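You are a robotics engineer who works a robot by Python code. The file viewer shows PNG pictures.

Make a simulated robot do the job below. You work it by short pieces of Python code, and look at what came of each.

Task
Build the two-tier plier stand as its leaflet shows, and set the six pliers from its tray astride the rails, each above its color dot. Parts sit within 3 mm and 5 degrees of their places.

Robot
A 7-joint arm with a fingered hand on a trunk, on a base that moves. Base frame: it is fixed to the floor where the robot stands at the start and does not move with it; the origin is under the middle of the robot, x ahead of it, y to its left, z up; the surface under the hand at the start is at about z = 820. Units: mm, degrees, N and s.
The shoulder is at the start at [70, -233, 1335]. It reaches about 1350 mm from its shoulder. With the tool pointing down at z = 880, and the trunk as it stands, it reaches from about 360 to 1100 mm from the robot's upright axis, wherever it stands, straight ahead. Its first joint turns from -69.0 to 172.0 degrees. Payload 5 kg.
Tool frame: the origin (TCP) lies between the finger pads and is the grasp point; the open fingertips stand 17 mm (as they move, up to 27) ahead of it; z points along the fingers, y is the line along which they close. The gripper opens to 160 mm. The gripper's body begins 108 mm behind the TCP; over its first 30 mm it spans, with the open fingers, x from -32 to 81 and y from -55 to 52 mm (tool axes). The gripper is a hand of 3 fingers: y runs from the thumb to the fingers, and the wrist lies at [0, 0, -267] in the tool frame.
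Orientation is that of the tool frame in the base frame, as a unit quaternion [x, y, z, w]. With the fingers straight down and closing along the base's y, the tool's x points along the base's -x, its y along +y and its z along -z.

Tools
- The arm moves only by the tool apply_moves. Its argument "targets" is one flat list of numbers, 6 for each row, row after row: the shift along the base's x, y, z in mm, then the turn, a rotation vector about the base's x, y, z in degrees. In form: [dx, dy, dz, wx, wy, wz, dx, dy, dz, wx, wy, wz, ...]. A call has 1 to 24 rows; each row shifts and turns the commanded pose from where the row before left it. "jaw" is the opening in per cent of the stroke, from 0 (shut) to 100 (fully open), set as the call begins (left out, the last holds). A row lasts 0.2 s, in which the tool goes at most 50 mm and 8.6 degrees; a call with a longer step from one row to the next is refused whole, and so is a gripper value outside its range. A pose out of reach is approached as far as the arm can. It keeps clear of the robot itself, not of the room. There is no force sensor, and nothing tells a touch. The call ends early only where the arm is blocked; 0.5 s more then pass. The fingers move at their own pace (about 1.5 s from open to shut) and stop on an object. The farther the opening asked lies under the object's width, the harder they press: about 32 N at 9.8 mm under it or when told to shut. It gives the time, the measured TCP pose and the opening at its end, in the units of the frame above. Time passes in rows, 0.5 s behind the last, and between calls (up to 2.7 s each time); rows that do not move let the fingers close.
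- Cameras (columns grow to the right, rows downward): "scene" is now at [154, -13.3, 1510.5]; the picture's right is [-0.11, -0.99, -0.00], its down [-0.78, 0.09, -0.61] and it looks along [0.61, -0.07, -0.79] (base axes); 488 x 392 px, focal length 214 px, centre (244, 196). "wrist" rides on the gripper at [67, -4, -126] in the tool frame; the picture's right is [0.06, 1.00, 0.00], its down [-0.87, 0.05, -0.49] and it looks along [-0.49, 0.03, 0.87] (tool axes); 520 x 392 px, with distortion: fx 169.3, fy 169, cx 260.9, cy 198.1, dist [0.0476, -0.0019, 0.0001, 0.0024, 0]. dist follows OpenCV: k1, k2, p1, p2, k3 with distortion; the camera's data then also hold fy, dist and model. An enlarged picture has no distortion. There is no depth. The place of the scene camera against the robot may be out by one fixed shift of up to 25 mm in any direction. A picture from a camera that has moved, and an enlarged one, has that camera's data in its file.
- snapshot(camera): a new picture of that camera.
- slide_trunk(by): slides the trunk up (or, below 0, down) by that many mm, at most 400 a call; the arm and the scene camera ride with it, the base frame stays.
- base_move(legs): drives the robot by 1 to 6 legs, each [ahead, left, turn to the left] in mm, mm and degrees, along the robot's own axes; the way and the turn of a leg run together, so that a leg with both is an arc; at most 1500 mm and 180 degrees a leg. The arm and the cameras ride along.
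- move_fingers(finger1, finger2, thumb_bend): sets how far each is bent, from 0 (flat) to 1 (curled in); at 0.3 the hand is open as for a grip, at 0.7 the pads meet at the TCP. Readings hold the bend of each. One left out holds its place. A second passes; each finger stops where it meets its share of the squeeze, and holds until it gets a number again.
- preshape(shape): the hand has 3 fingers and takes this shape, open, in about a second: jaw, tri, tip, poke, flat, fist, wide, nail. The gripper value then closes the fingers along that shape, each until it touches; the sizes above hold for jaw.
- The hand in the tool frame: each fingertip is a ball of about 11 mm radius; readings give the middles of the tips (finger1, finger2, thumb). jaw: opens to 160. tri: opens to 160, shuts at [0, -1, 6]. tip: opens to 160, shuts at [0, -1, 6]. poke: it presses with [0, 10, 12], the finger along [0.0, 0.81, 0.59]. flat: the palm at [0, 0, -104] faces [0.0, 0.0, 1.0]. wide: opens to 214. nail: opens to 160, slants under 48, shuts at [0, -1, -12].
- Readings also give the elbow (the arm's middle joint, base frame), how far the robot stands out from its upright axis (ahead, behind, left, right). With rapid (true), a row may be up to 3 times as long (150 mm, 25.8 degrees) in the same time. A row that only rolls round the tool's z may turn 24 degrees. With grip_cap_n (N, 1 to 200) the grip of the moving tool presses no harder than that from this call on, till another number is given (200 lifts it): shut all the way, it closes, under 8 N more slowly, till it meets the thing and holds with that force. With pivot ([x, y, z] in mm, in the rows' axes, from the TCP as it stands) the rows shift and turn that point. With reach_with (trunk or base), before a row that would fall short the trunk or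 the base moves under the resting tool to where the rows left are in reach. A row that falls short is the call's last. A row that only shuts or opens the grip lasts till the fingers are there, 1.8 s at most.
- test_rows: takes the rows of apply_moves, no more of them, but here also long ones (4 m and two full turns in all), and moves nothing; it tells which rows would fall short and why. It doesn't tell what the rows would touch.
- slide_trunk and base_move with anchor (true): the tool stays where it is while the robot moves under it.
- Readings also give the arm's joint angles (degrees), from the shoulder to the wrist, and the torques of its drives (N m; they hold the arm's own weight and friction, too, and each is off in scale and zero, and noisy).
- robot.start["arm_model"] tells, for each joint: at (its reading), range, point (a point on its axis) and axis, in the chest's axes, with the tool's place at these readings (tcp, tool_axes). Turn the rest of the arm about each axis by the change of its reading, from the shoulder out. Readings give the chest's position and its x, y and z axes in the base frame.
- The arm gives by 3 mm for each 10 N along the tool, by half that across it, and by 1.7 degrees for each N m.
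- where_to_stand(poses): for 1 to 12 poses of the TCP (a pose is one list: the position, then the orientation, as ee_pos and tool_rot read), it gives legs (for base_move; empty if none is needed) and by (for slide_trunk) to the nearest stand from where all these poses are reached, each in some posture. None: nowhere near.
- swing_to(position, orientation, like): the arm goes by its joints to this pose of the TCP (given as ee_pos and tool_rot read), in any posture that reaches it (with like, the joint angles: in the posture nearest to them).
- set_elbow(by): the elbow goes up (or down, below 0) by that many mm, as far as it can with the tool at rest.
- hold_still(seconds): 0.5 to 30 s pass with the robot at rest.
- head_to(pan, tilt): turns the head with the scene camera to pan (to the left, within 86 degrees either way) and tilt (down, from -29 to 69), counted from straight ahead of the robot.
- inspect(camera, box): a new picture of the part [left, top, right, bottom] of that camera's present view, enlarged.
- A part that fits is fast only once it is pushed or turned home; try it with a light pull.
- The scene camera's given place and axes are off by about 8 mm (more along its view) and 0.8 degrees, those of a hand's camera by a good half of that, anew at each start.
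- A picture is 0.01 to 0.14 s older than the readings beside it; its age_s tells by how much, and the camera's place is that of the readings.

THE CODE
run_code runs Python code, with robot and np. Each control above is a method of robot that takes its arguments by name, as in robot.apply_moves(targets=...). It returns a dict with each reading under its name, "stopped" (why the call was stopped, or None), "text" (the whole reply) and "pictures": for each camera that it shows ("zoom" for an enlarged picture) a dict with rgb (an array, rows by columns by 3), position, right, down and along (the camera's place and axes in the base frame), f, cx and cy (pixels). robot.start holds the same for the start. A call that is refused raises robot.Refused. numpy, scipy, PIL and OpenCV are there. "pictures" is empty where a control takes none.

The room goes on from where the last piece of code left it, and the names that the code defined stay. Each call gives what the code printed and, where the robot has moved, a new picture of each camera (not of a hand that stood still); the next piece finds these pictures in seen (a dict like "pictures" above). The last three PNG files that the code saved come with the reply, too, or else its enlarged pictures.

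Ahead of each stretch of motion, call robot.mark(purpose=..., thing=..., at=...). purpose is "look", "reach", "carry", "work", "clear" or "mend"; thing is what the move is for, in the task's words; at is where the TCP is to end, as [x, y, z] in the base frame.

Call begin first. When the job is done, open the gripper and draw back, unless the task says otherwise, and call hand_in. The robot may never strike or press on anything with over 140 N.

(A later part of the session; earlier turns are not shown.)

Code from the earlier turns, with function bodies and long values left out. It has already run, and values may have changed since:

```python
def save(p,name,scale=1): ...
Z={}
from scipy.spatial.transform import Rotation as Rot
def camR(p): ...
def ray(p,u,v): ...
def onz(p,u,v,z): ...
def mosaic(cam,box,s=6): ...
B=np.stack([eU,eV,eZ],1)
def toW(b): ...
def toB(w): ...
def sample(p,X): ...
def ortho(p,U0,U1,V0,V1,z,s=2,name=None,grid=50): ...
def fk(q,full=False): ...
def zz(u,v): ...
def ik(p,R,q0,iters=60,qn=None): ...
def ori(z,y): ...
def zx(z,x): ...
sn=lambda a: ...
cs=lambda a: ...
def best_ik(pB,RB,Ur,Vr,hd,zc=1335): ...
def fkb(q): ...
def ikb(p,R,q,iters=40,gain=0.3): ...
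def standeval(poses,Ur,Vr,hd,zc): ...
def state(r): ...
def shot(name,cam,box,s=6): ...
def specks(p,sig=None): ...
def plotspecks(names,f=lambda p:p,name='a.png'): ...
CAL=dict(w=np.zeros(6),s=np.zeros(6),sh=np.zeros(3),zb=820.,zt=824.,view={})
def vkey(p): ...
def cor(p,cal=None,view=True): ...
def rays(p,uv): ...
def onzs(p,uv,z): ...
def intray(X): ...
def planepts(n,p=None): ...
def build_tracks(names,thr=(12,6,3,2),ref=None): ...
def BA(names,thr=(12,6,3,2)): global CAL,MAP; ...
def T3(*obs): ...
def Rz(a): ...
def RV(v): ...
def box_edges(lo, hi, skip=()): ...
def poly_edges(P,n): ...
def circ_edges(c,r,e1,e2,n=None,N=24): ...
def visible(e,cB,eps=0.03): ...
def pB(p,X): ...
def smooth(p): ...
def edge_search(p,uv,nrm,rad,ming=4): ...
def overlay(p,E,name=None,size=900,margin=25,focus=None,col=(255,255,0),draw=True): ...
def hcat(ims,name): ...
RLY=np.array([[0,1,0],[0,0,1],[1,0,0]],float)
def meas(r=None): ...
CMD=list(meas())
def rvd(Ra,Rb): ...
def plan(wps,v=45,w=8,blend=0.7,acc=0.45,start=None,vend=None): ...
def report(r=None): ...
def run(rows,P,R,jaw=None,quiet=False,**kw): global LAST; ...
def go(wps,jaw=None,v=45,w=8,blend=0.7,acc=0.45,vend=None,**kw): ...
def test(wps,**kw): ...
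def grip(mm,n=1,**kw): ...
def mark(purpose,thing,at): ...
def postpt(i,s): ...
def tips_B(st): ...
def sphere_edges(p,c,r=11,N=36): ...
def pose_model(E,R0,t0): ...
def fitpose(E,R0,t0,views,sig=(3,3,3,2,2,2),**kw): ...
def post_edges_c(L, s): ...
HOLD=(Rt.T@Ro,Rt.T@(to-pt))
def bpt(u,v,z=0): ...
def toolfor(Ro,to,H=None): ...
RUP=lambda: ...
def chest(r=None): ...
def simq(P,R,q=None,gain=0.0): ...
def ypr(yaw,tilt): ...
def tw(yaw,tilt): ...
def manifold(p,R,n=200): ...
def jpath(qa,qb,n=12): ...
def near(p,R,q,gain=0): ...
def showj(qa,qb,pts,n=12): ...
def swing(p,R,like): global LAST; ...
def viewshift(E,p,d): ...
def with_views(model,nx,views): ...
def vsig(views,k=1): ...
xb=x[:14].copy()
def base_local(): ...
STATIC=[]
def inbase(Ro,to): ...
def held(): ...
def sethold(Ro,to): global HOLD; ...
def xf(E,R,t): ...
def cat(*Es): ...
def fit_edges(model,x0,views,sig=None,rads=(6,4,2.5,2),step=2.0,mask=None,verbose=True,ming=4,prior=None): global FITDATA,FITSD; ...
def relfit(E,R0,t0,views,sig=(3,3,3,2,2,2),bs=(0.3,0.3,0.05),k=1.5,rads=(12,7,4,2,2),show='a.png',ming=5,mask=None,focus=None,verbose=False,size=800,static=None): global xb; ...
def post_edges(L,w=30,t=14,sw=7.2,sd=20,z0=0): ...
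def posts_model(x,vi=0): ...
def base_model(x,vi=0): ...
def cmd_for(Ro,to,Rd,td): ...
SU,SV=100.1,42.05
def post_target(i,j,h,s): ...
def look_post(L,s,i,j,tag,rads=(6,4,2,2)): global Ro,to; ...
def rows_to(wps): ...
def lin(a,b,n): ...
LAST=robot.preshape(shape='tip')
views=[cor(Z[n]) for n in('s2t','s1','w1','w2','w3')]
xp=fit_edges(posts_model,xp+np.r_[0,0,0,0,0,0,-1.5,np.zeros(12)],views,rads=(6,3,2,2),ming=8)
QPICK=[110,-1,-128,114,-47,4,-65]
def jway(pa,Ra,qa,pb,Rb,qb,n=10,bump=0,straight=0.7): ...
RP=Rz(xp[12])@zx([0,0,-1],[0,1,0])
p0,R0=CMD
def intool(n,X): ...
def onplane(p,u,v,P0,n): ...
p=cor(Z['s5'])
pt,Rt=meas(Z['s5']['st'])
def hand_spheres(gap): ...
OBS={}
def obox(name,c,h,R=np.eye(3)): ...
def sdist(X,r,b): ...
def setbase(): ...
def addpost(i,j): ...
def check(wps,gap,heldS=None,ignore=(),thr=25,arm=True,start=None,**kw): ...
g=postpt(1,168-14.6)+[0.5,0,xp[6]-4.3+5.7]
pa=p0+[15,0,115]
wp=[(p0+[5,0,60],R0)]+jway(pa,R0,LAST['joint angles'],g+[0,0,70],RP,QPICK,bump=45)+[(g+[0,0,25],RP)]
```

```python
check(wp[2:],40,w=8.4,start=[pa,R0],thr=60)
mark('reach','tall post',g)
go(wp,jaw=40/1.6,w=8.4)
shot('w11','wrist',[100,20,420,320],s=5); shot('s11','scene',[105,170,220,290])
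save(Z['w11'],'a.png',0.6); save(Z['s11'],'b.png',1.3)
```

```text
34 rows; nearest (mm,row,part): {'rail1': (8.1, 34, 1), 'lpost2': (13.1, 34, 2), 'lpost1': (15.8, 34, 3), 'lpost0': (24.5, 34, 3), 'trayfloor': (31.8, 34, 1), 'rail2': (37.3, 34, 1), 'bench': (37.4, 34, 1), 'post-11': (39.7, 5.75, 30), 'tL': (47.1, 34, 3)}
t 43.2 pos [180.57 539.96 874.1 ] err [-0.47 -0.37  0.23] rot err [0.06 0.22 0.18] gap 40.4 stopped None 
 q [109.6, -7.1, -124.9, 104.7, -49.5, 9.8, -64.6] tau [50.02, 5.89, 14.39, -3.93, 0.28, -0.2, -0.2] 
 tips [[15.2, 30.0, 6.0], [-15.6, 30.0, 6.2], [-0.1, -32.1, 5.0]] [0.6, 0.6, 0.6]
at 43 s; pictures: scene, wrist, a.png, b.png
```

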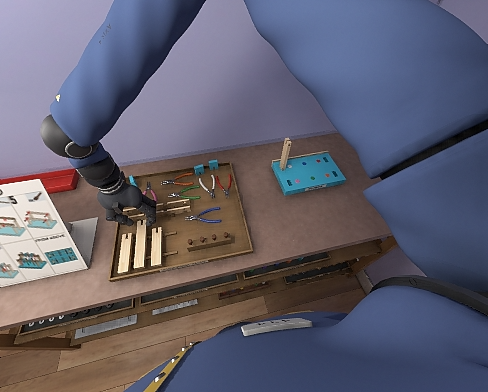

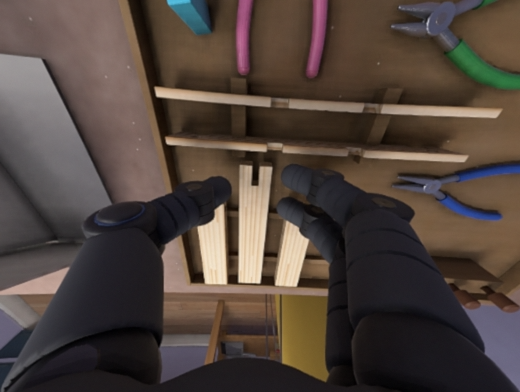

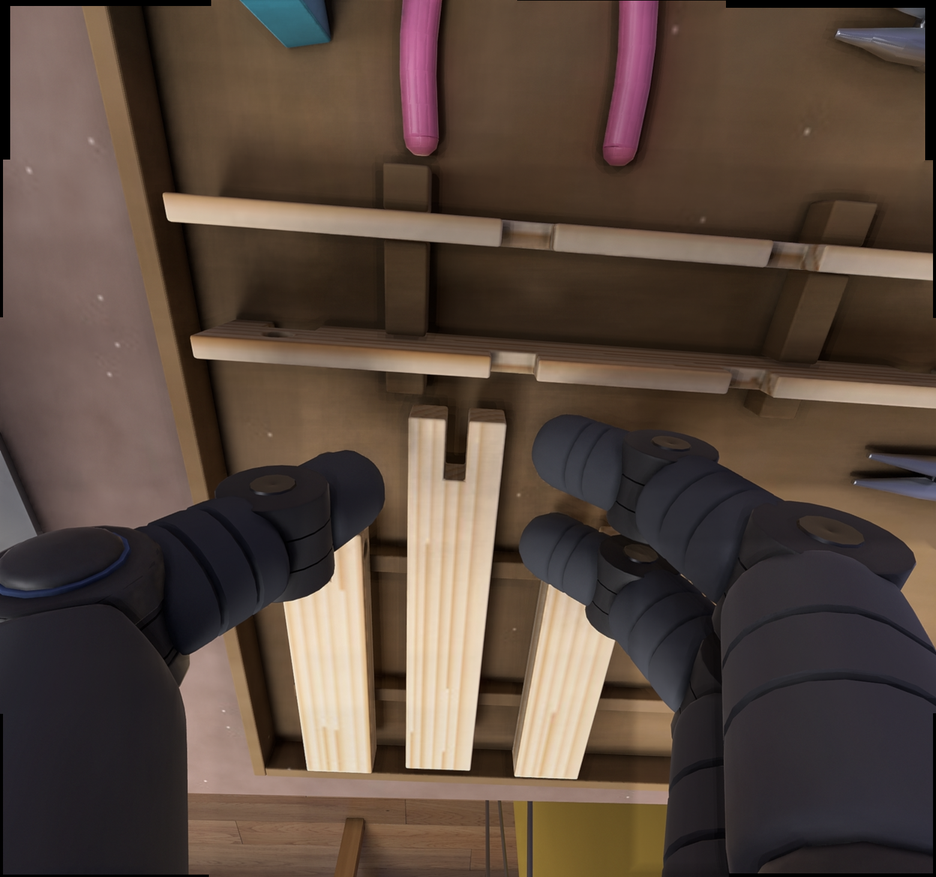

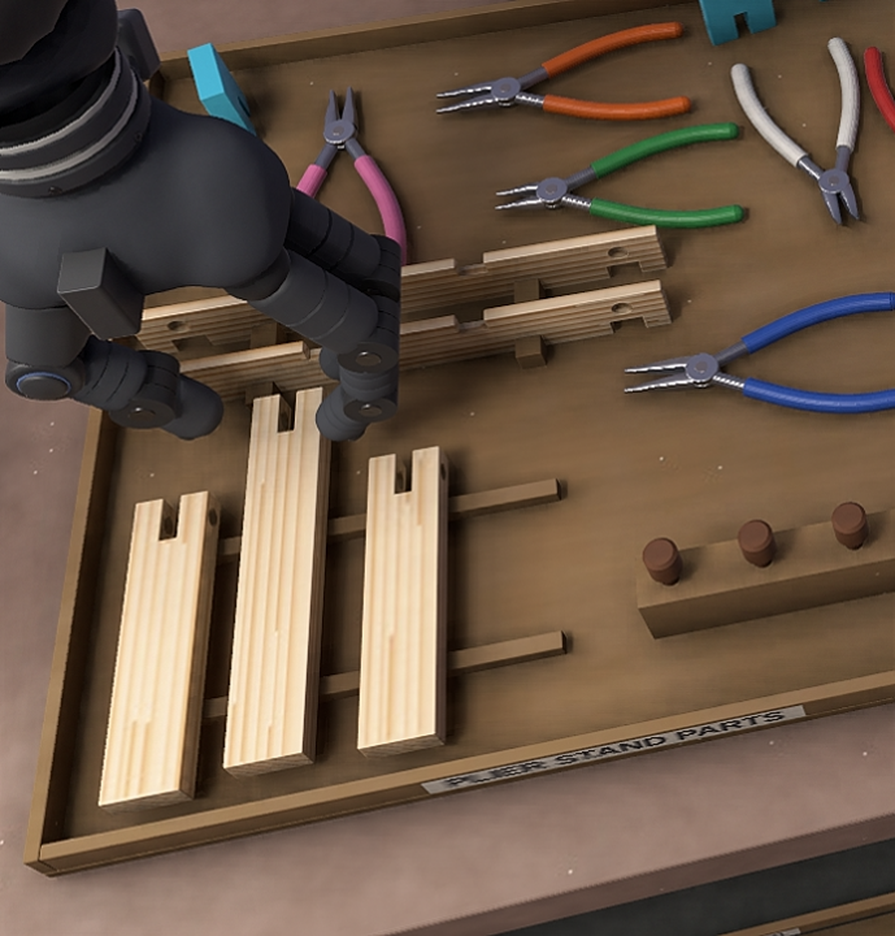

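```python
g=g+[0,0.3,0];g2=g+[0,-5.8,0]
run(*rows_to([(g+[0,0,14],RP),(g+[0,0,4],RP),(g,RP),((g+g2)/2,RP),(g2,RP)]))
grip(0)
shot('w12','wrist',[160,135,330,320],s=5); shot('s12','scene',[105,190,185,285])
save(Z['w12'],'a.png',0.9); save(Z['s12'],'b.png',1.5)
```

```text
t 45.1 pos [181.3 534.9 849.8] err [0.26 0.08 0.93] rot err [0.06 0.22 0.18] gap 40.4 stopped None 
 q [107.6, -7.7, -125.9, 104.3, -49.1, 8.0, -64.7] tau [48.14, 4.06, 13.49, -2.06, 0.09, 0.06, 0.07] 
 tips [[15.2, 30.0, 6.0], [-15.6, 30.0, 6.2], [-0.1, -32.1, 5.0]] [0.6, 0.6, 0.6]
t 46.4 pos [181.3 534.9 849.7] err [0.26 0.08 0.83] rot err [0.06 0.22 0.18] gap 26.6 stopped None 
 q [107.6, -7.7, -125.9, 104.3, -49.1, 8.0, -64.7] tau [47.54, 5.49, 16.33, -3.21, 0.24, 0.23, -0.04] 
 tips [[14.6, 23.4, 5.9], [-15.0, 23.7, 5.6], [-0.1, -23.2, 3.4]] [0.64, 0.64, 0.63]
at 46 s; pictures: scene, wrist, a.png, b.png
```

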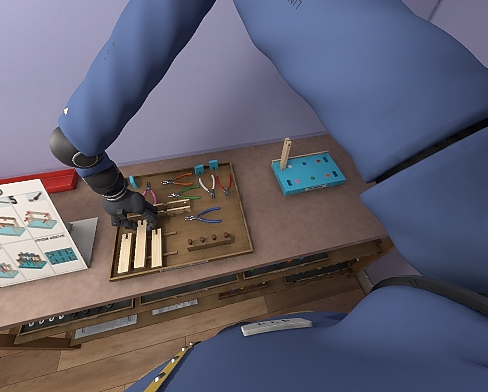

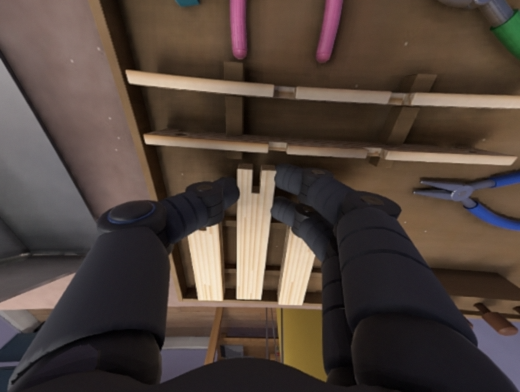

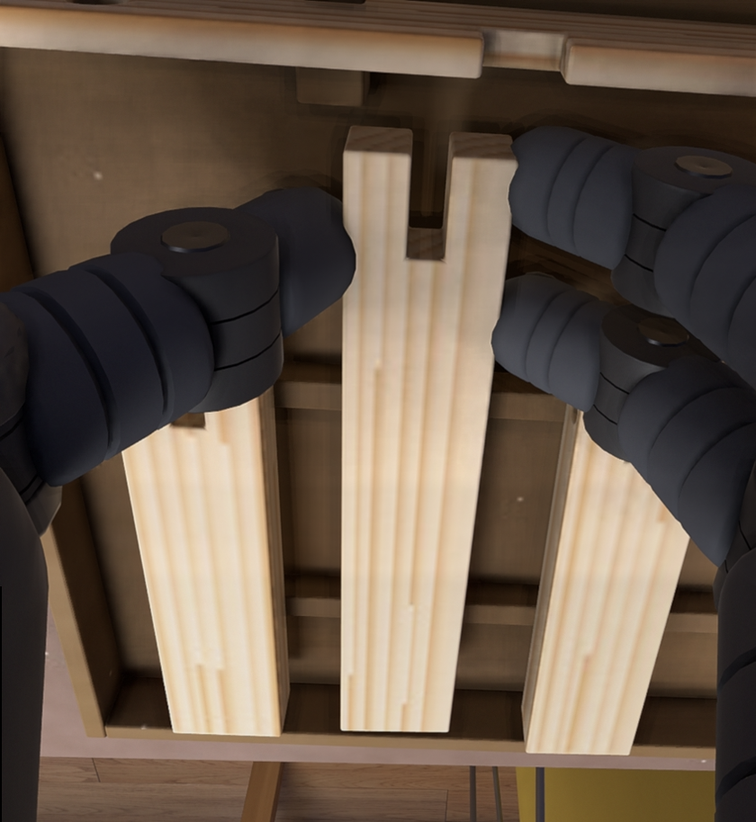

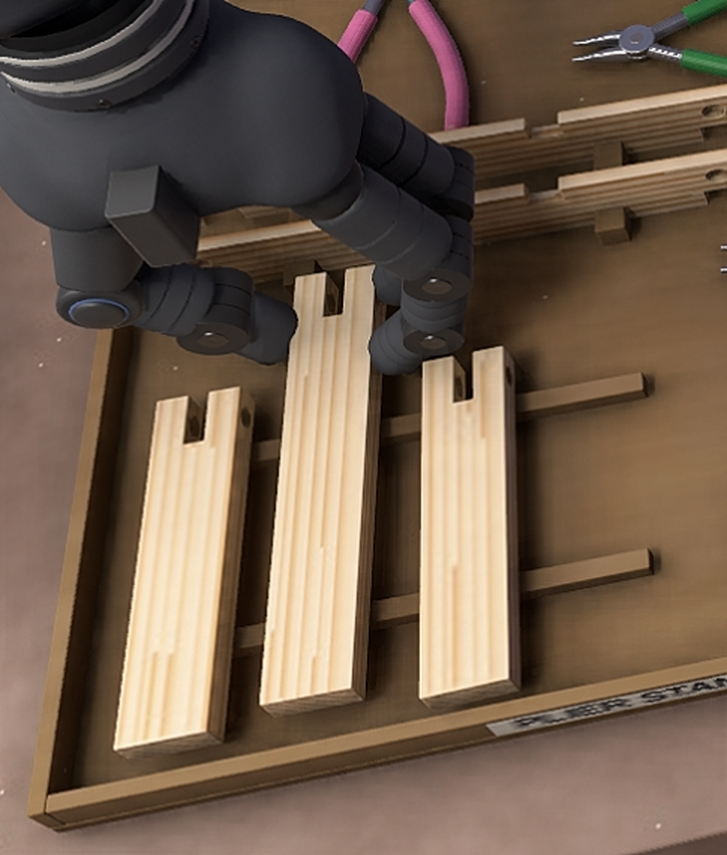

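```python
NAMES=['s2t','s2m','w1','w2','s1','w3','s3','s5','w5','w11','s11','w8']
BA(NAMES,(5,3,2))
views=[cor(Z[n]) for n in('s2b','s5','w5','w1')]
xb=fit_edges(with_views(base_model,14,views),np.r_[xb,np.zeros(24)],views,sig=np.r_[[5,5,5,1,3,3,3,3,1,1,2,1,3,2],vsig(views)],rads=(6,4,2,2),ming=6,verbose=False)[:14];print(xb)
def relfit(E,R0,t0,views,sig=(3,3,3,2,2,2),bs=(0.3,0.3,0.05),k=2,rads=(12,7,4,2,2),show='a.png',ming=5,mask=None,focus=None,verbose=False,size=800,static=None,world=None,hold=True):
    global xb,HOLD,VOFF
    BL=cat(base_local(),STATIC if static is None else static) if world is None else cat([]);E=cat(E);WE=cat([] if world is None else world)
    def m(x,vi=0): return cat(xf(E,RV(x[3:6])@R0,t0+x[:3]),xf(BL,Rz(xb[3]+x[8]),xb[:3]+[x[6],x[7],0]),WE)
    M=with_views(m,9,views)
    x=fit_edges(M,np.zeros(9+6*len(views)),views,sig=np.r_[sig,bs,vsig(views,k)],rads=rads,ming=ming,mask=mask,verbose=verbose)
    Ro,to=RV(x[3:6])@R0,t0+x[:3];VOFF=x[9:].reshape(-1,6)
    if show:
        f=np.array(list(xf(E,Ro,to)[:,:2].reshape(-1,3))+([] if focus is None else list(focus)))
        hcat([overlay(v,M(x,i),None,size,focus=f,margin=40) for i,v in enumerate(views)],show)
    print('fit obj',x[:6],'sd',FITSD[:6],'base',x[6:9],'views',VOFF.round(2).tolist())
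    print(' obj pts/med',[(int((d[0]<len(E)).sum()),round(float(np.median(np.abs(e[d[0]<len(E)]))),2)) for d,e in zip(*FITDATA) if d is not None and (d[0]<len(E)).any()],
      'other',[(int((d[0]>=len(E)).sum()),round(float(np.median(np.abs(e[d[0]>=len(E)]))),2)) for d,e in zip(*FITDATA) if d is not None and (d[0]>=len(E)).any()])
    xb=xb+np.r_[x[6],x[7],0,x[8],np.zeros(10)]
    if hold and views[0]['cam']=='wrist':
        c=toB(views[0]['position']);D=RV(VOFF[0,3:]);pt,Rt=toolfromcam(views[0]);HOLD=(Rt.T@D@Ro,Rt.T@(c+D@(to-c)+VOFF[0,:3]-pt))
    return Ro,to
MT=[]
for n,p in Z.items():
    if p.get('cam')=='wrist' and 'st' in p and n not in('w1all',):
        pt,Rt=meas(p['st']);MT.append(np.r_[Rt.T@(toB(p['position'])-pt),Rot.from_matrix(Rt.T@B.T@camR(p)).as_rotvec()])
MT=np.array(MT);print(np.median(MT,0),MT.std(0));MT=np.median(MT,0)
def toolfromcam(p,raw=False):
    R=B.T@camR(p);c=toB(p['position'])
    if not raw: R=R@RV(CAL['w'][3:]).T;c=c-R@CAL['w'][:3]
    Rt=R@Rot.from_rotvec(MT[3:]).as_matrix().T;return c-Rt@MT[:3],Rt
def held(p=None):
    pt,Rt=toolfromcam(p) if p is not None else meas();return Rt@HOLD[0],pt+Rt@HOLD[1]
sg=147.8;E=post_edges_c(168,sg)
W=cat(xf(post_edges(130,29.9,13.8,7.1,20),Rz(xp[9])@RLY,np.array([xp[7],xp[8],xp[6]-6.85])))
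Ro,to=relfit(E,Rz(xp[12])@RLY,postpt(1,sg)+[0,0,xp[6]-6.9],[cor(Z['w12']),cor(Z['s12'])],world=W,ming=8);print(HOLD)
def post_spheres(L,s): return np.array([[*(HOLD[1]+HOLD[0]@[0,y,z]),8.5] for z in np.linspace(-s+6,L-s-6,14) for y in(-8,8)])
OBS.pop('lpost1');setbase();addpost(-1,1)
pe,Re=toolfor(*post_target(1,1,25,sg));print(pe)
print(manifold(pe,Re).round())
```

```text
tracks 82 obs 284
w [3.47 0.38 3.75 0.29 0.44 0.02] [0.23 0.37 0.53 0.05 0.05 0.09]
s [-7.01  0.34 -1.8   0.2   0.57 -0.05] [0.98 3.55 4.42 0.05 0.08 0.08]
sh [ 0.21 10.11 -0.39] [1.26 1.41 5.65] z 819.69 825.72 [0.35 0.38]
  s2t 26 rms 0.07 [0.11 0.03 0.1  0.   0.   0.01]
  s2m 51 rms 0.12 [0.11 0.03 0.1  0.   0.   0.01]
  w1 36 rms 0.13 [ 0.06  0.49 -0.27  0.06 -0.02 -0.  ]
  w2 20 rms 0.05 [ 0.14 -0.3  -0.2  -0.03  0.   -0.03]
  s1 31 rms 0.13 [-0.09 -0.03 -0.02 -0.01 -0.01 -0.02]
  w3 7 rms 0.07 [0.03 0.32 0.42 0.05 0.02 0.04]
  s3 29 rms 0.10 [-0.09 -0.   -0.    0.   -0.01  0.  ]
  s5 55 rms 0.08 [ 0.02  0.05 -0.13  0.   -0.    0.  ]
  w5 7 rms 0.09 [-0.06  0.09  0.11  0.02  0.01  0.  ]
  w11 8 rms 0.03 [-0.22 -0.39 -0.12 -0.03  0.01  0.01]
  s11 10 rms 0.06 [-0.    0.03  0.05  0.01  0.01 -0.  ]
  w8 4 rms 0.22 [ 0.07 -0.23  0.06 -0.01  0.03 -0.01]
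[841.75 651.19 849.4    1.6  130.01  80.11 100.11  42.09  14.83  30.73  66.19   8.95  26.98  -0.05]
[  67.     -3.62 -125.51   -0.41   -0.39    1.47] [0.58 1.04 0.7  0.   0.   0.  ]
fit obj [ 1.48  0.29  0.96  0.29  1.49 -0.28] sd [0.06 0.07 0.15 0.06 0.17 0.03] base [-0.  0. -0.] views [[-0.89, 0.65, -0.48, -0.16, -0.27, -0.04], [-2.05, -0.41, -2.65, 0.11, -0.02, -0.1]]
 obj pts/med [(216, 0.1), (303, 0.1)] other [(204, 0.16), (263, 0.21)]
(array([[-0.  , -0.01,  1.  ],
       [ 0.02,  1.  ,  0.01],
       [-1.  ,  0.02, -0.  ]]), array([0.56, 0.54, 8.05]))
[ 948.7   695.57 1021.65]
[[  96.   62. -139.   63.  -83.  114.   59. 1123.  394. 1337.]
 [  89.   67. -122.   63.  -83.  105.   66. 1144.  363. 1310.]
 [  82.   69. -109.   64.  -81.   99.   73. 1156.  341. 1290.]
 [  74.   72.  -97.   66.  -75.   94.   82. 1167.  317. 1273.]
 [  66.   74.  -86.   69.  -63.   91.   97. 1179.  288. 1261.]
 [  50.   77.  -82.   73.   42.   89. -171. 1191.  246. 1233.]
 [  48.   75.  -81.   71.   54.   90. -160. 1185.  254. 1220.]
 [  51.   78.  -81.   76.   21.   88.  171. 1197.  236. 1247.]
 [  60.   76.  -80.   72.  -47.   89.  112. 1188.  264. 1258.]
 [  52.   79.  -79.   76.    9.   88.  161. 1198.  234. 1252.]
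 [  56.   78.  -78.   74.  -34.   89.  124. 1193.  250. 1257.]
 [  52.   79.  -78.   76.   -7.   88.  147. 1198.  235. 1255.]
 [  54.   79.  -77.   76.  -19.   88.  137. 1197.  240. 1257.]
 [  42.   71.  -72.   66.   73.   93. -139. 1170.  268. 1183.]
 [  35.   67.  -58.   64.   81.  100. -126. 1156.  269. 1144.]
 [  26.   62.  -39.   63.   83.  110. -116. 1134.  264. 1092.]]
at 46 s; pictures: a.png
```

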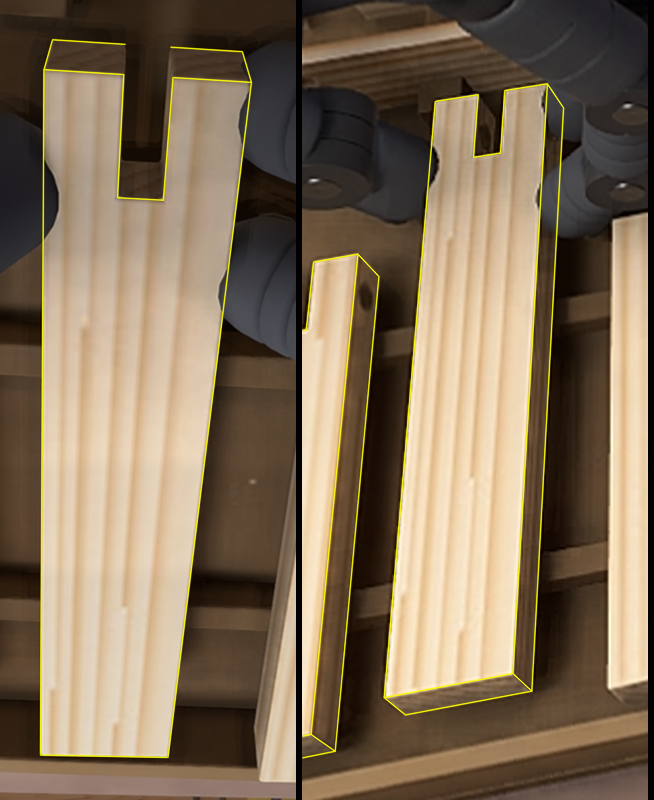

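```python
p0,R0=CMD;pl=p0+[0,0,90]
qb=[60,76,-80,72,-40,89,118]
pe,Re=toolfor(*post_target(1,1,15,sg))
jw=jway(pl,R0,LAST['joint angles'],pe+[0,0,45],Re,qb,n=12,bump=95,straight=0.7)
jw=[(p+np.array([0,-60,0])*np.sin(np.pi*((i+1)/12)**2),r) for i,(p,r) in enumerate(jw)]
wp=[(p0+[0,0,45],R0),(pl,R0)]+jw+[(pe,Re)]
for p,r in wp: print(p.round(),r[:,2],(p+r@(HOLD[1]+HOLD[0]@[0,0,-sg])).round())
check(wp,26,post_spheres(168,sg),thr=70,w=8.4);test(wp,w=8.4);
rows,P,R=plan(wp,w=8.4);print(simq(P,R,gain=0.1)[::3].round())
```

```text
[181. 535. 894.] [ 0.  0. -1.] [180. 388. 885.]
[181. 535. 939.] [ 0.  0. -1.] [180. 388. 930.]
[225. 544. 974.] [-0.1  -0.17 -0.98] [170. 409. 994.]
[ 272.  554. 1008.] [-0.21 -0.31 -0.93] [ 174.  454. 1055.]
[ 322.  564. 1040.] [-0.33 -0.43 -0.84] [ 198.  516. 1103.]
[ 377.  574. 1066.] [-0.46 -0.5  -0.73] [ 244.  583. 1130.]
[ 436.  583. 1085.] [-0.58 -0.54 -0.61] [ 311.  646. 1133.]
[ 499.  592. 1097.] [-0.69 -0.53 -0.49] [ 395.  694. 1115.]
[ 567.  600. 1101.] [-0.79 -0.49 -0.37] [ 489.  723. 1081.]
[ 639.  610. 1099.] [-0.87 -0.42 -0.26] [ 587.  734. 1038.]
[ 715.  623. 1091.] [-0.93 -0.33 -0.17] [685. 730. 994.]
[ 792.  642. 1079.] [-0.97 -0.23 -0.09] [777. 718. 954.]
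[ 871.  666. 1067.] [-0.99 -0.12 -0.04] [863. 706. 925.]
[ 949.  696. 1057.] [-1.   -0.01 -0.  ] [941. 696. 909.]
[ 949.  696. 1012.] [-1.   -0.01 -0.  ] [941. 696. 864.]
36 rows; nearest (mm,row,part): {'post-11': (-13.6, 28.75, 99), 'lpost2': (-1.2, 0.25, 2), 'rail1': (8.8, 0.25, 1), 'trayfloor': (11.2, 0.25, 99), 'base': (12.5, 36, 99), 'lpost0': (12.7, 0.25, 3), 'tF': (15.2, 0.25, 99), 'bench': (16.8, 0.25, 99), 'strip': (22.8, 36, 99), 'wallR': (38.3, 35, 33), 'rail2': (40.8, 0.25, 1), 'tL': (43.1, 0.25, 13)}
36 rows: every row is in reach
fingertips at the last pose, as now bent (base frame): [[1108.0, -418.0, 1027.0], [1109.0, -418.0, 997.0], [1071.0, -445.0, 1012.0]]
[[ 106.   -5. -122.  104.  -54.    8.  -67.    1. 1469.]
 [ 107.    2. -113.  107.  -60.   14.  -61.    1. 1490.]
 [ 105.   14. -108.  108.  -60.   21.  -46.    1. 1464.]
 [ 102.   24. -105.  109.  -60.   29.  -30.    1. 1437.]
 [  99.   34. -101.  109.  -59.   37.  -14.    1. 1406.]
 [  95.   43.  -97.  109.  -58.   45.    3.    1. 1372.]
 [  91.   52.  -94.  108.  -56.   52.   21.    1. 1339.]
 [  85.   61.  -90.  107.  -54.   58.   40.    1. 1311.]
 [  78.   69.  -86.  104.  -51.   65.   58.    1. 1292.]
 [  70.   75.  -82.   98.  -48.   73.   78.    1. 1282.]
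 [  61.   79.  -76.   89.  -45.   80.   97.    1. 1274.]
 [  61.   78.  -77.   75.  -51.   88.  111.    1. 1267.]]
at 46 s; pictures: scene, wrist
```

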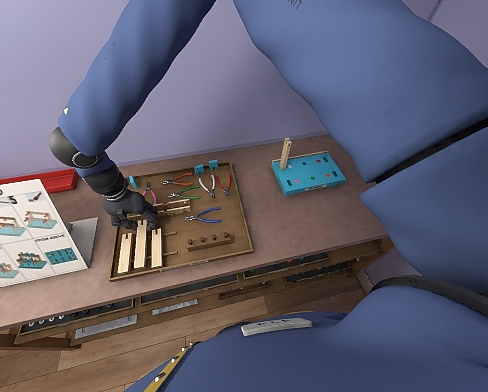

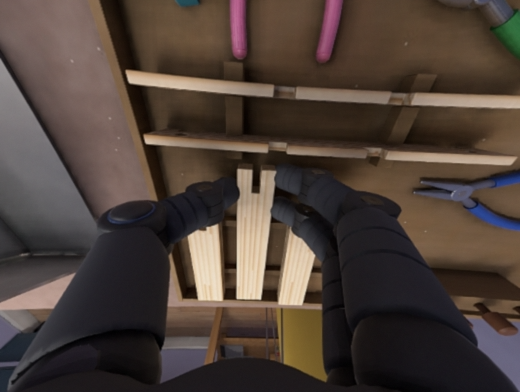

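```python
jw=jway(pl,R0,LAST['joint angles'],pe+[0,0,60],Re,qb,n=12,bump=70,straight=0.7)
tt=(np.arange(12)+1)/12
jw=[(p+np.array([45,-20,72])*np.sin(np.pi*t**2.2),r) for t,(p,r) in zip(tt,jw)]
wp=[(p0+[0,0,45],R0),(pl,R0)]+jw+[(pe,Re)]
for p,r in wp: print(p.round(),r[:,2],(p+r@(HOLD[1]+HOLD[0]@[0,0,-sg])).round())
check(wp,26,post_spheres(168,sg),thr=70,w=8.4);test(wp,w=8.4);
```

```text
[181. 535. 894.] [ 0.  0. -1.] [180. 388. 885.]
[181. 535. 939.] [ 0.  0. -1.] [180. 388. 930.]
[226. 545. 970.] [-0.1  -0.17 -0.98] [171. 410. 990.]
[ 275.  558. 1003.] [-0.21 -0.31 -0.93] [ 177.  458. 1050.]
[ 329.  573. 1036.] [-0.33 -0.43 -0.84] [ 205.  524. 1100.]
[ 389.  589. 1069.] [-0.46 -0.5  -0.73] [ 257.  598. 1133.]
[ 456.  605. 1099.] [-0.58 -0.54 -0.61] [ 331.  668. 1147.]
[ 528.  621. 1125.] [-0.69 -0.53 -0.49] [ 424.  724. 1143.]
[ 605.  636. 1145.] [-0.79 -0.49 -0.37] [ 526.  760. 1124.]
[ 683.  650. 1156.] [-0.87 -0.42 -0.26] [ 631.  774. 1095.]
[ 760.  662. 1156.] [-0.93 -0.33 -0.17] [ 730.  769. 1059.]
[ 831.  673. 1141.] [-0.97 -0.23 -0.09] [ 817.  750. 1016.]
[ 894.  685. 1112.] [-0.99 -0.12 -0.04] [887. 724. 970.]
[ 949.  696. 1072.] [-1.   -0.01 -0.  ] [941. 696. 924.]
[ 949.  696. 1012.] [-1.   -0.01 -0.  ] [941. 696. 864.]
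36 rows; nearest (mm,row,part): {'lpost2': (-1.1, 0.25, 2), 'rail1': (8.8, 0.25, 1), 'trayfloor': (11.3, 0.25, 99), 'base': (12.5, 36, 99), 'lpost0': (12.7, 0.25, 3), 'tF': (15.2, 0.25, 99), 'bench': (16.9, 0.25, 99), 'strip': (22.8, 36, 99), 'wallR': (38.3, 35, 33), 'rail2': (40.8, 0.25, 1), 'tL': (43.1, 0.25, 13), 'wall': (56.1, 21.75, 33), 'post-11': (60.6, 28.25, 99)}
36 rows: every row is in reach
fingertips at the last pose, as now bent (base frame): [[1109.0, -419.0, 1027.0], [1109.0, -418.0, 997.0], [1071.0, -445.0, 1012.0]]
at 46 s; pictures: scene, wrist
```

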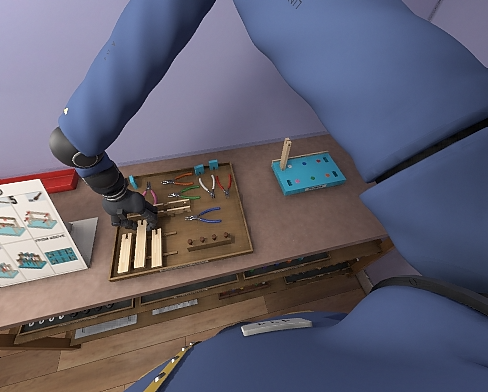

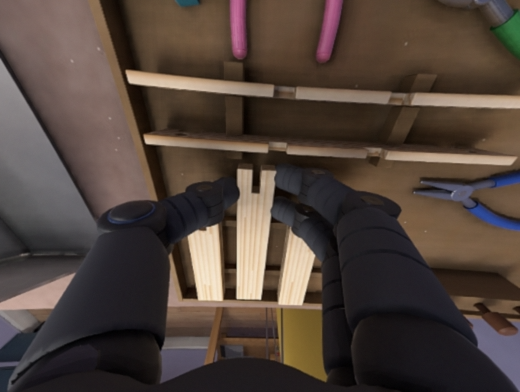

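```python
ww=[toB(onz(cor(Z['s5']),u/1.1,v/1.1,819.7)) for u,v in[(905,310),(975,392),(1050,470)]];print(ww)
assert min(w[0] for w in ww)>1290
def look_post(L,s,i,j,tag,rads=(10,6,3,2,2)):
    global Ro,to
    E=post_edges_c(L,s)
    shot('w'+tag,'wrist',[160,135,330,370],s=5);R_,t_=held(cor(Z['w'+tag]))
    ps=robot.snapshot(camera='scene')['pictures']['scene'];ps['cam']='scene';ps['st']=LAST
    f=pB(cor(ps),cat(xf(E,R_,t_),base_model(xb))[:,:2].reshape(-1,3))
    shot('s'+tag,'scene',[*(f.min(0)-6),*(f.max(0)+6)])
    def mask(vi,X,uv,I): return ~((I<len(E))&(X[:,2]<xb[2]+0.5))
    Ro,to=relfit(E,R_,t_,[cor(Z['w'+tag]),cor(Z['s'+tag])],focus=[bpt(i*SU-20,j*SV-20,0),bpt(i*SU+20,j*SV+20,0)],rads=rads,mask=mask,size=900)
    a,b=inbase(Ro,to+Ro@[0,0,-s]);print('foot off',a-[i*SU,j*SV,0],'tilt',b,'hold',HOLD[1])
mark('carry','tall post',pe-[0,0,39])
go(wp,w=8.4)
look_post(168,sg,1,1,'13');print(LAST['elbow'],toB(LAST['elbow']))
```

```text
[array([1287.87,  812.78,  819.7 ]), array([1284.99,  720.71,  819.7 ]), array([1288.15,  640.  ,  819.7 ])]
Traceback (most recent call last):
  File "code48", line 3, in <module>
    assert min(w[0] for w in ww)>1290
           ^^^^^^^^^^^^^^^^^^^^^^^^^^
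AssertionError
at 46 s; pictures: none, as the robot has not moved
```

```python
save(Z['s5'],'a.png',1.1)
p=cor(Z['s5'])
ims=[ortho(p,1180,1380,560,960,819.7,2.2,None,20)]
q=dict(Z['start_scene']);q['cam']='scene';ims.append(ortho(cor(q),1180,1400,280,960,819.7,1.3,None,20));hcat(ims,'b.png')
# the room's vertical corner line, seen from two stands
for uv in [(968/1.1,5/1.1),(905/1.1,140/1.1)]: print(toB(p['position']),toB(ray(p,*uv)))
q=cor(q)
for uv in [(339,5),(319,80)]: print(toB(q['position']),toB(ray(q,*uv)))
```

```text
[ 450.96  116.15 1508.58] [ 0.67  0.63 -0.4 ]
[ 450.96  116.15 1508.58] [ 0.65  0.6  -0.46]
[  78.07  132.35 1511.33] [ 0.83  0.53 -0.17]
[  78.07  132.35 1511.33] [ 0.78  0.5  -0.38]
at 46 s; pictures: a.png, b.png
```

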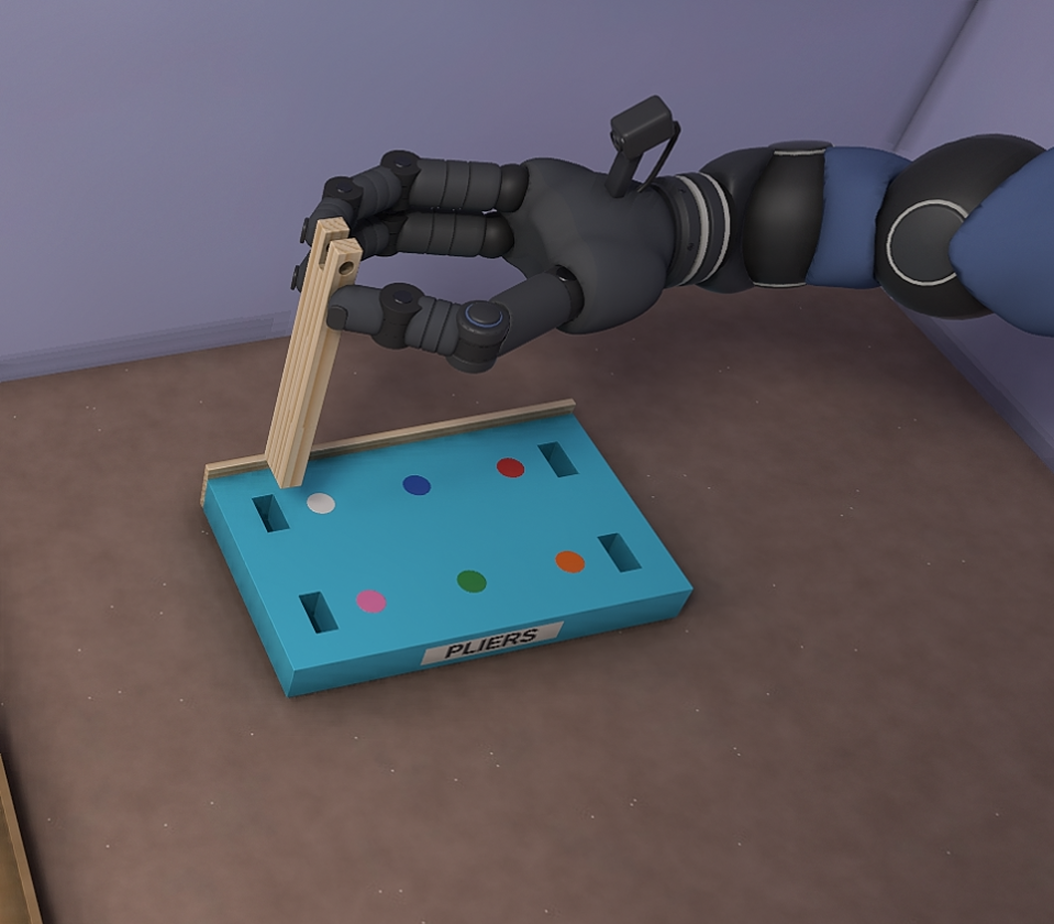

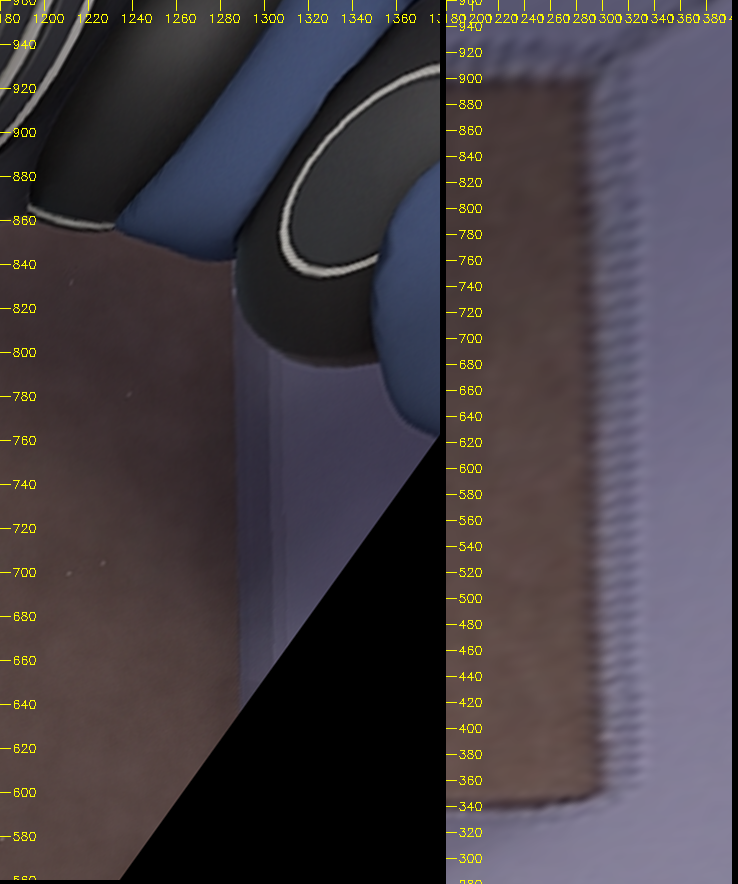

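```python
def look_post(L,s,i,j,tag,rads=(10,6,3,2,2)):
    global Ro,to
    E=post_edges_c(L,s)
    shot('w'+tag,'wrist',[160,135,330,370],s=5);R_,t_=held(cor(Z['w'+tag]))
    ps=robot.snapshot(camera='scene')['pictures']['scene'];ps['cam']='scene';ps['st']=LAST
    f=pB(cor(ps),cat(xf(E,R_,t_),base_model(xb))[:,:2].reshape(-1,3))
    shot('s'+tag,'scene',[*(f.min(0)-6),*(f.max(0)+6)])
    def mask(vi,X,uv,I): return ~((I<len(E))&(X[:,2]<xb[2]+0.5))
    Ro,to=relfit(E,R_,t_,[cor(Z['w'+tag]),cor(Z['s'+tag])],focus=[bpt(i*SU-20,j*SV-20,0),bpt(i*SU+20,j*SV+20,0)],rads=rads,mask=mask,size=900)
    a,b=inbase(Ro,to+Ro@[0,0,-s]);print('foot off',a-[i*SU,j*SV,0],'tilt',b,'hold',HOLD[1])
mark('carry','tall post',pe-[0,0,39])
go(wp,w=8.4)
look_post(168,sg,1,1,'13');print(toB(LAST['elbow']))
```

```text
t 55.3 pos [ 948.65  697.47 1009.2 ] err [-0.04  1.9  -2.45] rot err [0.05 0.04 0.33] gap 26.5 stopped None 
 q [63.2, 74.4, -82.2, 70.3, -63.1, 89.0, 96.8] tau [31.81, 22.38, 17.71, 0.86, 0.58, 1.55, 0.1] 
 tips [[13.6, 22.3, 6.2], [-15.7, 21.5, 6.0], [-0.1, -23.2, 3.4]] [0.64, 0.64, 0.63]
fit obj [ 0.44 -1.47  0.51  0.24  0.04  0.37] sd [0.3  0.3  0.11 0.05 0.05 0.16] base [-0.1   0.24  0.02] views [[-0.58, 1.67, -0.48, -0.23, -0.21, 0.04], [-0.33, -0.27, -0.74, 0.03, -0.03, -0.08]]
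 obj pts/med [(209, 0.18), (313, 0.35)] other [(279, 0.5), (826, 0.11)]
foot off [ 1.82  1.22 13.76] tilt [0.42 0.06 0.73] hold [0.11 0.38 7.95]
[1179.46  284.28 1253.8 ]
at 55 s; pictures: scene, wrist, a.png
```

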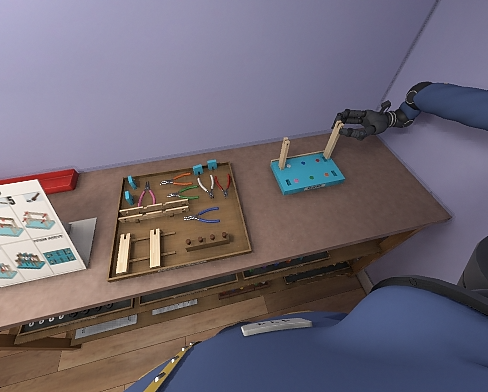

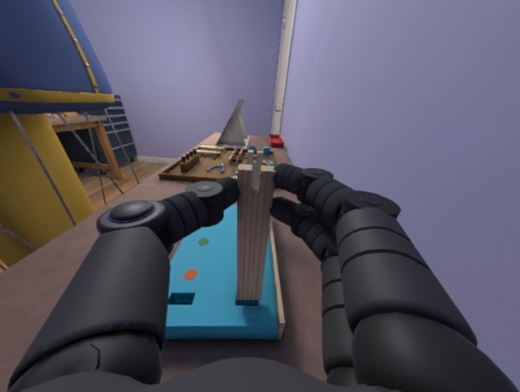

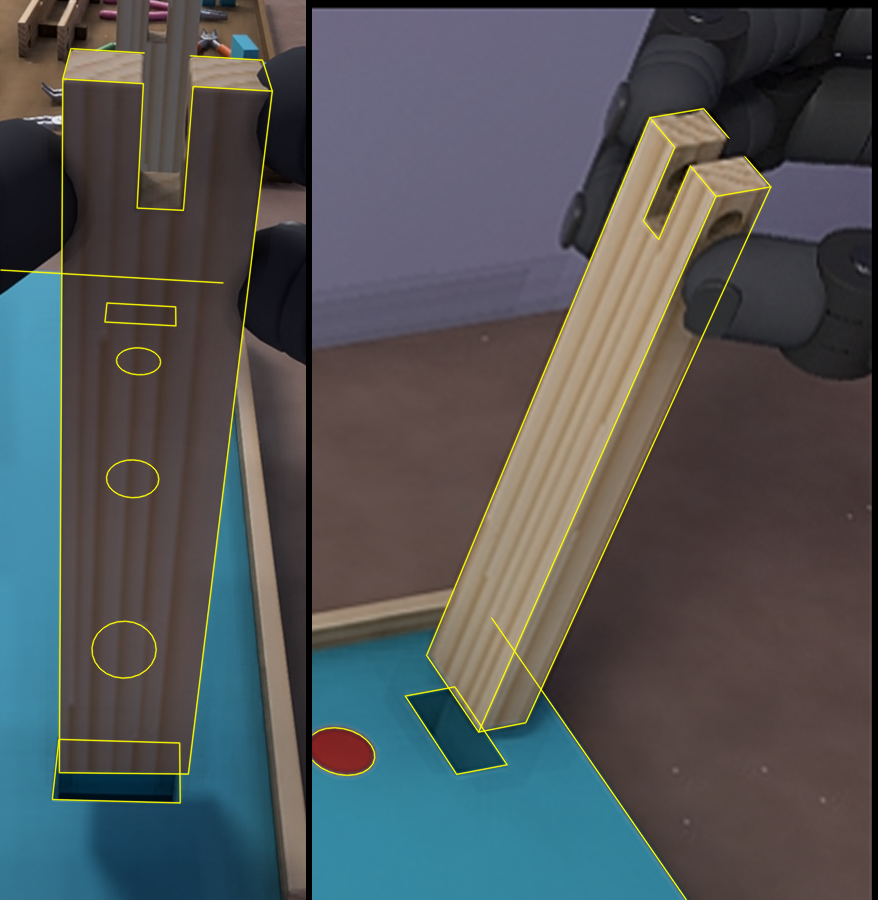

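```python
def occl_box(c0,X,b,pad=0.0,back=1.5):
    c,h,R=b;o=(c0-c)@R;d=(X-c0)@R;L=np.linalg.norm(d,axis=1);d=d/L[:,None]
    with np.errstate(divide='ignore',invalid='ignore'):
        t1=(-(h+pad)-o)/d;t2=((h+pad)-o)/d
    tn=np.minimum(t1,t2).max(1);tf=np.maximum(t1,t2).min(1)
    return (tn<tf)&(tn<L-back)&(tf>0)
def occl_hand(p,X,pad=1.5):
    st=p['st'];pt,Rt=meas(st);H=hand_spheres(st['finger_gap'])
    if p['cam']=='wrist': H=H[H[:,4]<30]
    c0=toB(p['position']);C=H[:,:3]@Rt.T+pt-c0;d=X-c0;L=np.linalg.norm(d,axis=1);d/=L[:,None]
    t=d@C.T;perp=np.sqrt(np.maximum((C**2).sum(1)[None]-t*t,0))
    return ((perp<H[None,:,3]+pad)&(t>0)&(t-8<L[:,None])).any(1)
def mkmask(views,nE,boxes,others=(),zmin=None):
    def mask(vi,X,uv,I):
        p=views[vi];c0=toB(p['position']);bad=occl_hand(p,X)
        for b in boxes: bad|=(I>=nE)&occl_box(c0,X,b,pad=1.0,back=4)
        for n in others: bad|=occl_box(c0,X,OBS[n],pad=0.5,back=6)
        if zmin is not None: bad|=(I<nE)&(X[:,2]<zmin)
        return ~bad
    return mask
def others(): return [n for n in OBS if n.startswith(('post','srail','sdiv','spin'))]
def scene_shot(name,X,m=6):
    ps=robot.snapshot(camera='scene')['pictures']['scene'];ps['cam']='scene';ps['st']=LAST
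    f=pB(cor(ps),X);return shot(name,'scene',[*(f.min(0)-m),*(f.max(0)+m)])
def look_post(L,s,i,j,tag,rads=(10,6,3,2,2),new=True):
    global Ro,to
    E=post_edges_c(L,s)
    if new: shot('w'+tag,'wrist',[160,135,330,370],s=5)
    R_,t_=held(cor(Z['w'+tag]))
    if new: scene_shot('s'+tag,cat(xf(E,R_,t_),base_model(xb))[:,:2].reshape(-1,3))
    views=[cor(Z['w'+tag]),cor(Z['s'+tag])]
    mask=mkmask(views,len(E),[(t_+R_@[0,0,L/2-s],np.array([7,15,L/2]),R_)],others(),xb[2]+0.7)
    Ro,to=relfit(E,R_,t_,views,focus=[bpt(i*SU-20,j*SV-20,0),bpt(i*SU+20,j*SV+20,0)],rads=rads,mask=mask,size=900)
    a,b=inbase(Ro,to+Ro@[0,0,-s]);print('foot off',a-[i*SU,j*SV,0],'tilt',b,'hold',HOLD[1])
look_post(168,sg,1,1,'13',new=False)
```

```text
fit obj [ 0.22 -1.16  0.95  0.27  0.21 -0.02] sd [0.3  0.3  0.11 0.05 0.05 0.16] base [-0.09  0.21  0.02] views [[-0.49, 1.52, -0.48, -0.27, -0.22, 0.02], [-0.47, -0.3, -0.65, 0.02, -0.04, -0.1]]
 obj pts/med [(213, 0.18), (304, 0.34)] other [(202, 0.51), (801, 0.11)]
foot off [ 1.82  1.24 13.76] tilt [0.46 0.05 0.73] hold [0.1  0.38 7.97]
at 55 s; pictures: a.png
```

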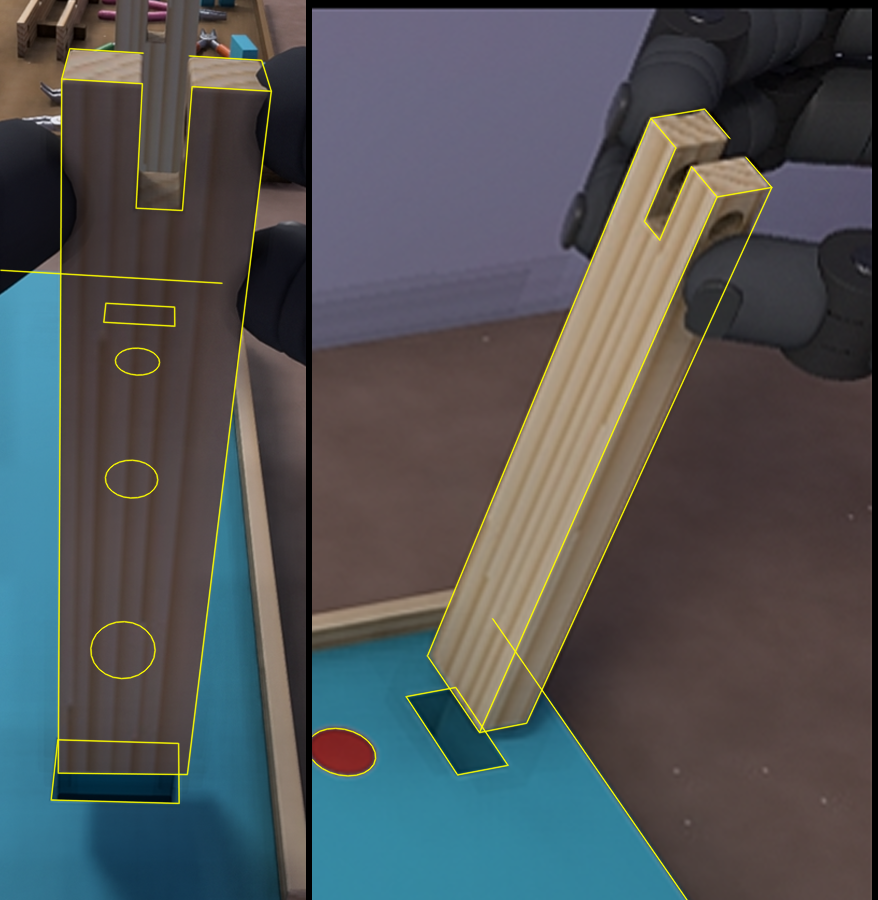

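```python
v=cor(Z['w13']);EE=viewshift(cat(base_model(xb),xf(post_edges_c(168,sg),Ro,to)),v,VOFF[0])
overlay(v,EE,'a.png',1300,focus=[bpt(135,-70,-27),bpt(135,85,-27),bpt(40,-70,0),bpt(40,85,0)],margin=10)
overlay(v,EE,'b.png',1000,focus=[bpt(112,22,0),bpt(112,62,0),bpt(85,22,0),bpt(85,62,0)],margin=10);
```

```text
at 55 s; pictures: a.png, b.png
```

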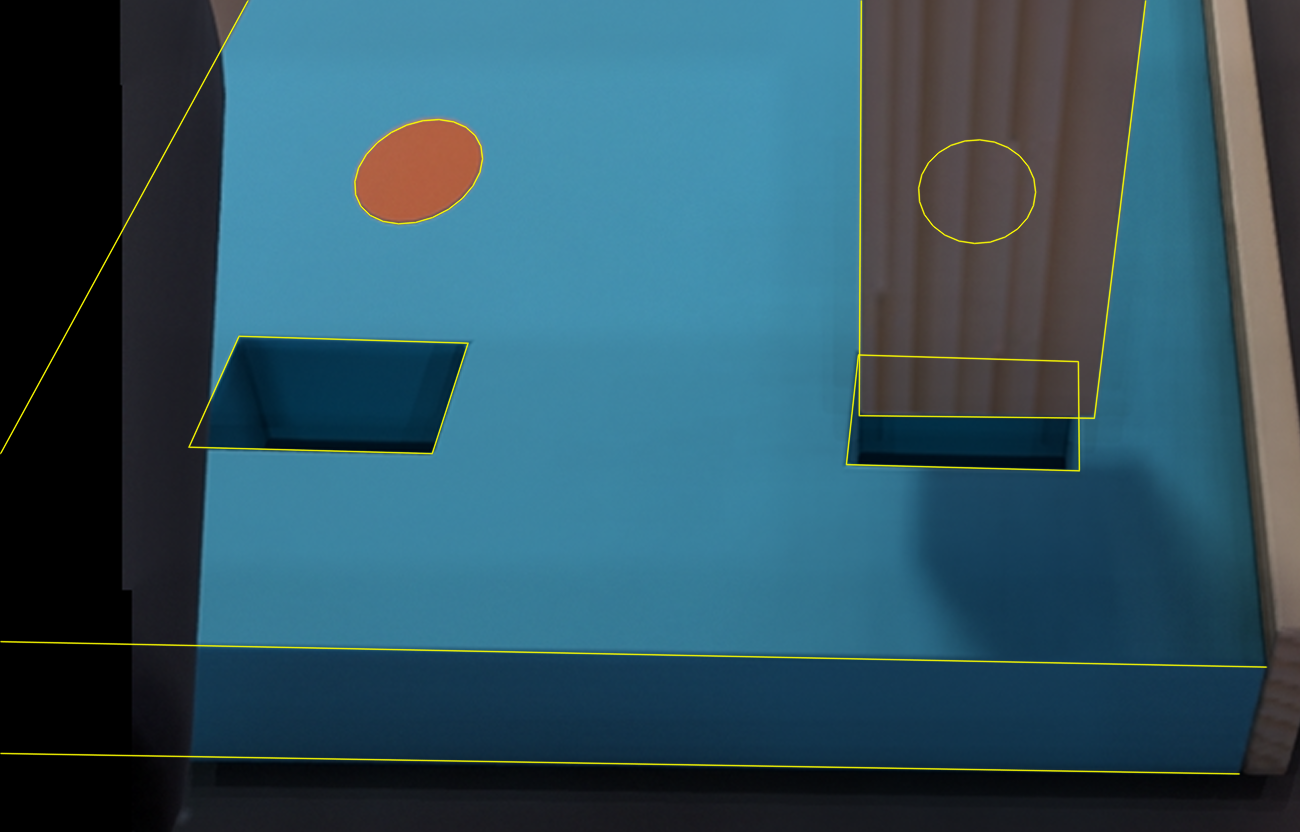

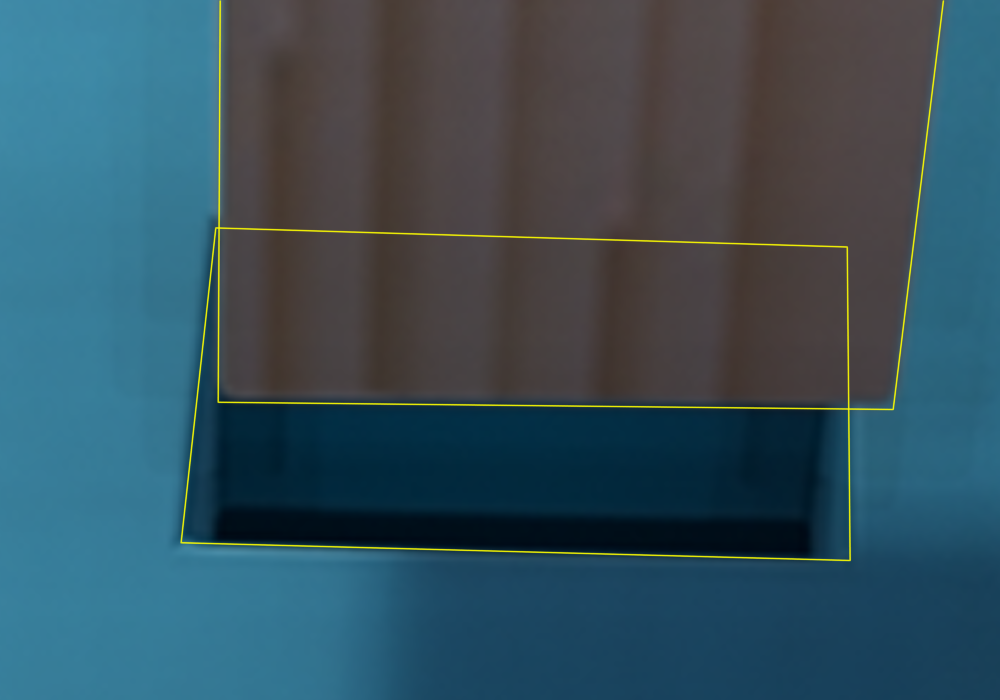

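```python
go([cmd_for(Ro,to,*post_target(1,1,2,sg))],v=8,acc=0.7,vend=0.5)
look_post(168,sg,1,1,'14')
```

```text
t 56.2 pos [946.65 695.78 999.6 ] err [-0.07  0.39 -0.31] rot err [0.07 0.23 0.33] gap 26.5 stopped None 
 q [59.3, 73.9, -78.0, 69.7, -65.0, 88.0, 95.3] tau [32.04, 24.06, 18.08, 1.49, 0.49, 1.81, -0.08] 
 tips [[13.6, 22.3, 6.2], [-15.7, 21.5, 6.0], [-0.1, -23.2, 3.4]] [0.64, 0.64, 0.63]
fit obj [ 1.12 -0.61  0.86  0.28  0.27  0.02] sd [0.3  0.3  0.12 0.05 0.06 0.17] base [-0.24  0.12  0.  ] views [[-1.48, 0.88, -0.22, -0.27, -0.29, -0.01], [-0.47, -0.26, -0.73, 0.01, -0.05, -0.12]]
 obj pts/med [(209, 0.14), (301, 0.34)] other [(190, 0.6), (778, 0.12)]
foot off [-0.22 -1.51  2.23] tilt [0.01 0.16 0.06] hold [0.08 0.37 8.  ]
at 56 s; pictures: scene, wrist, a.png
```

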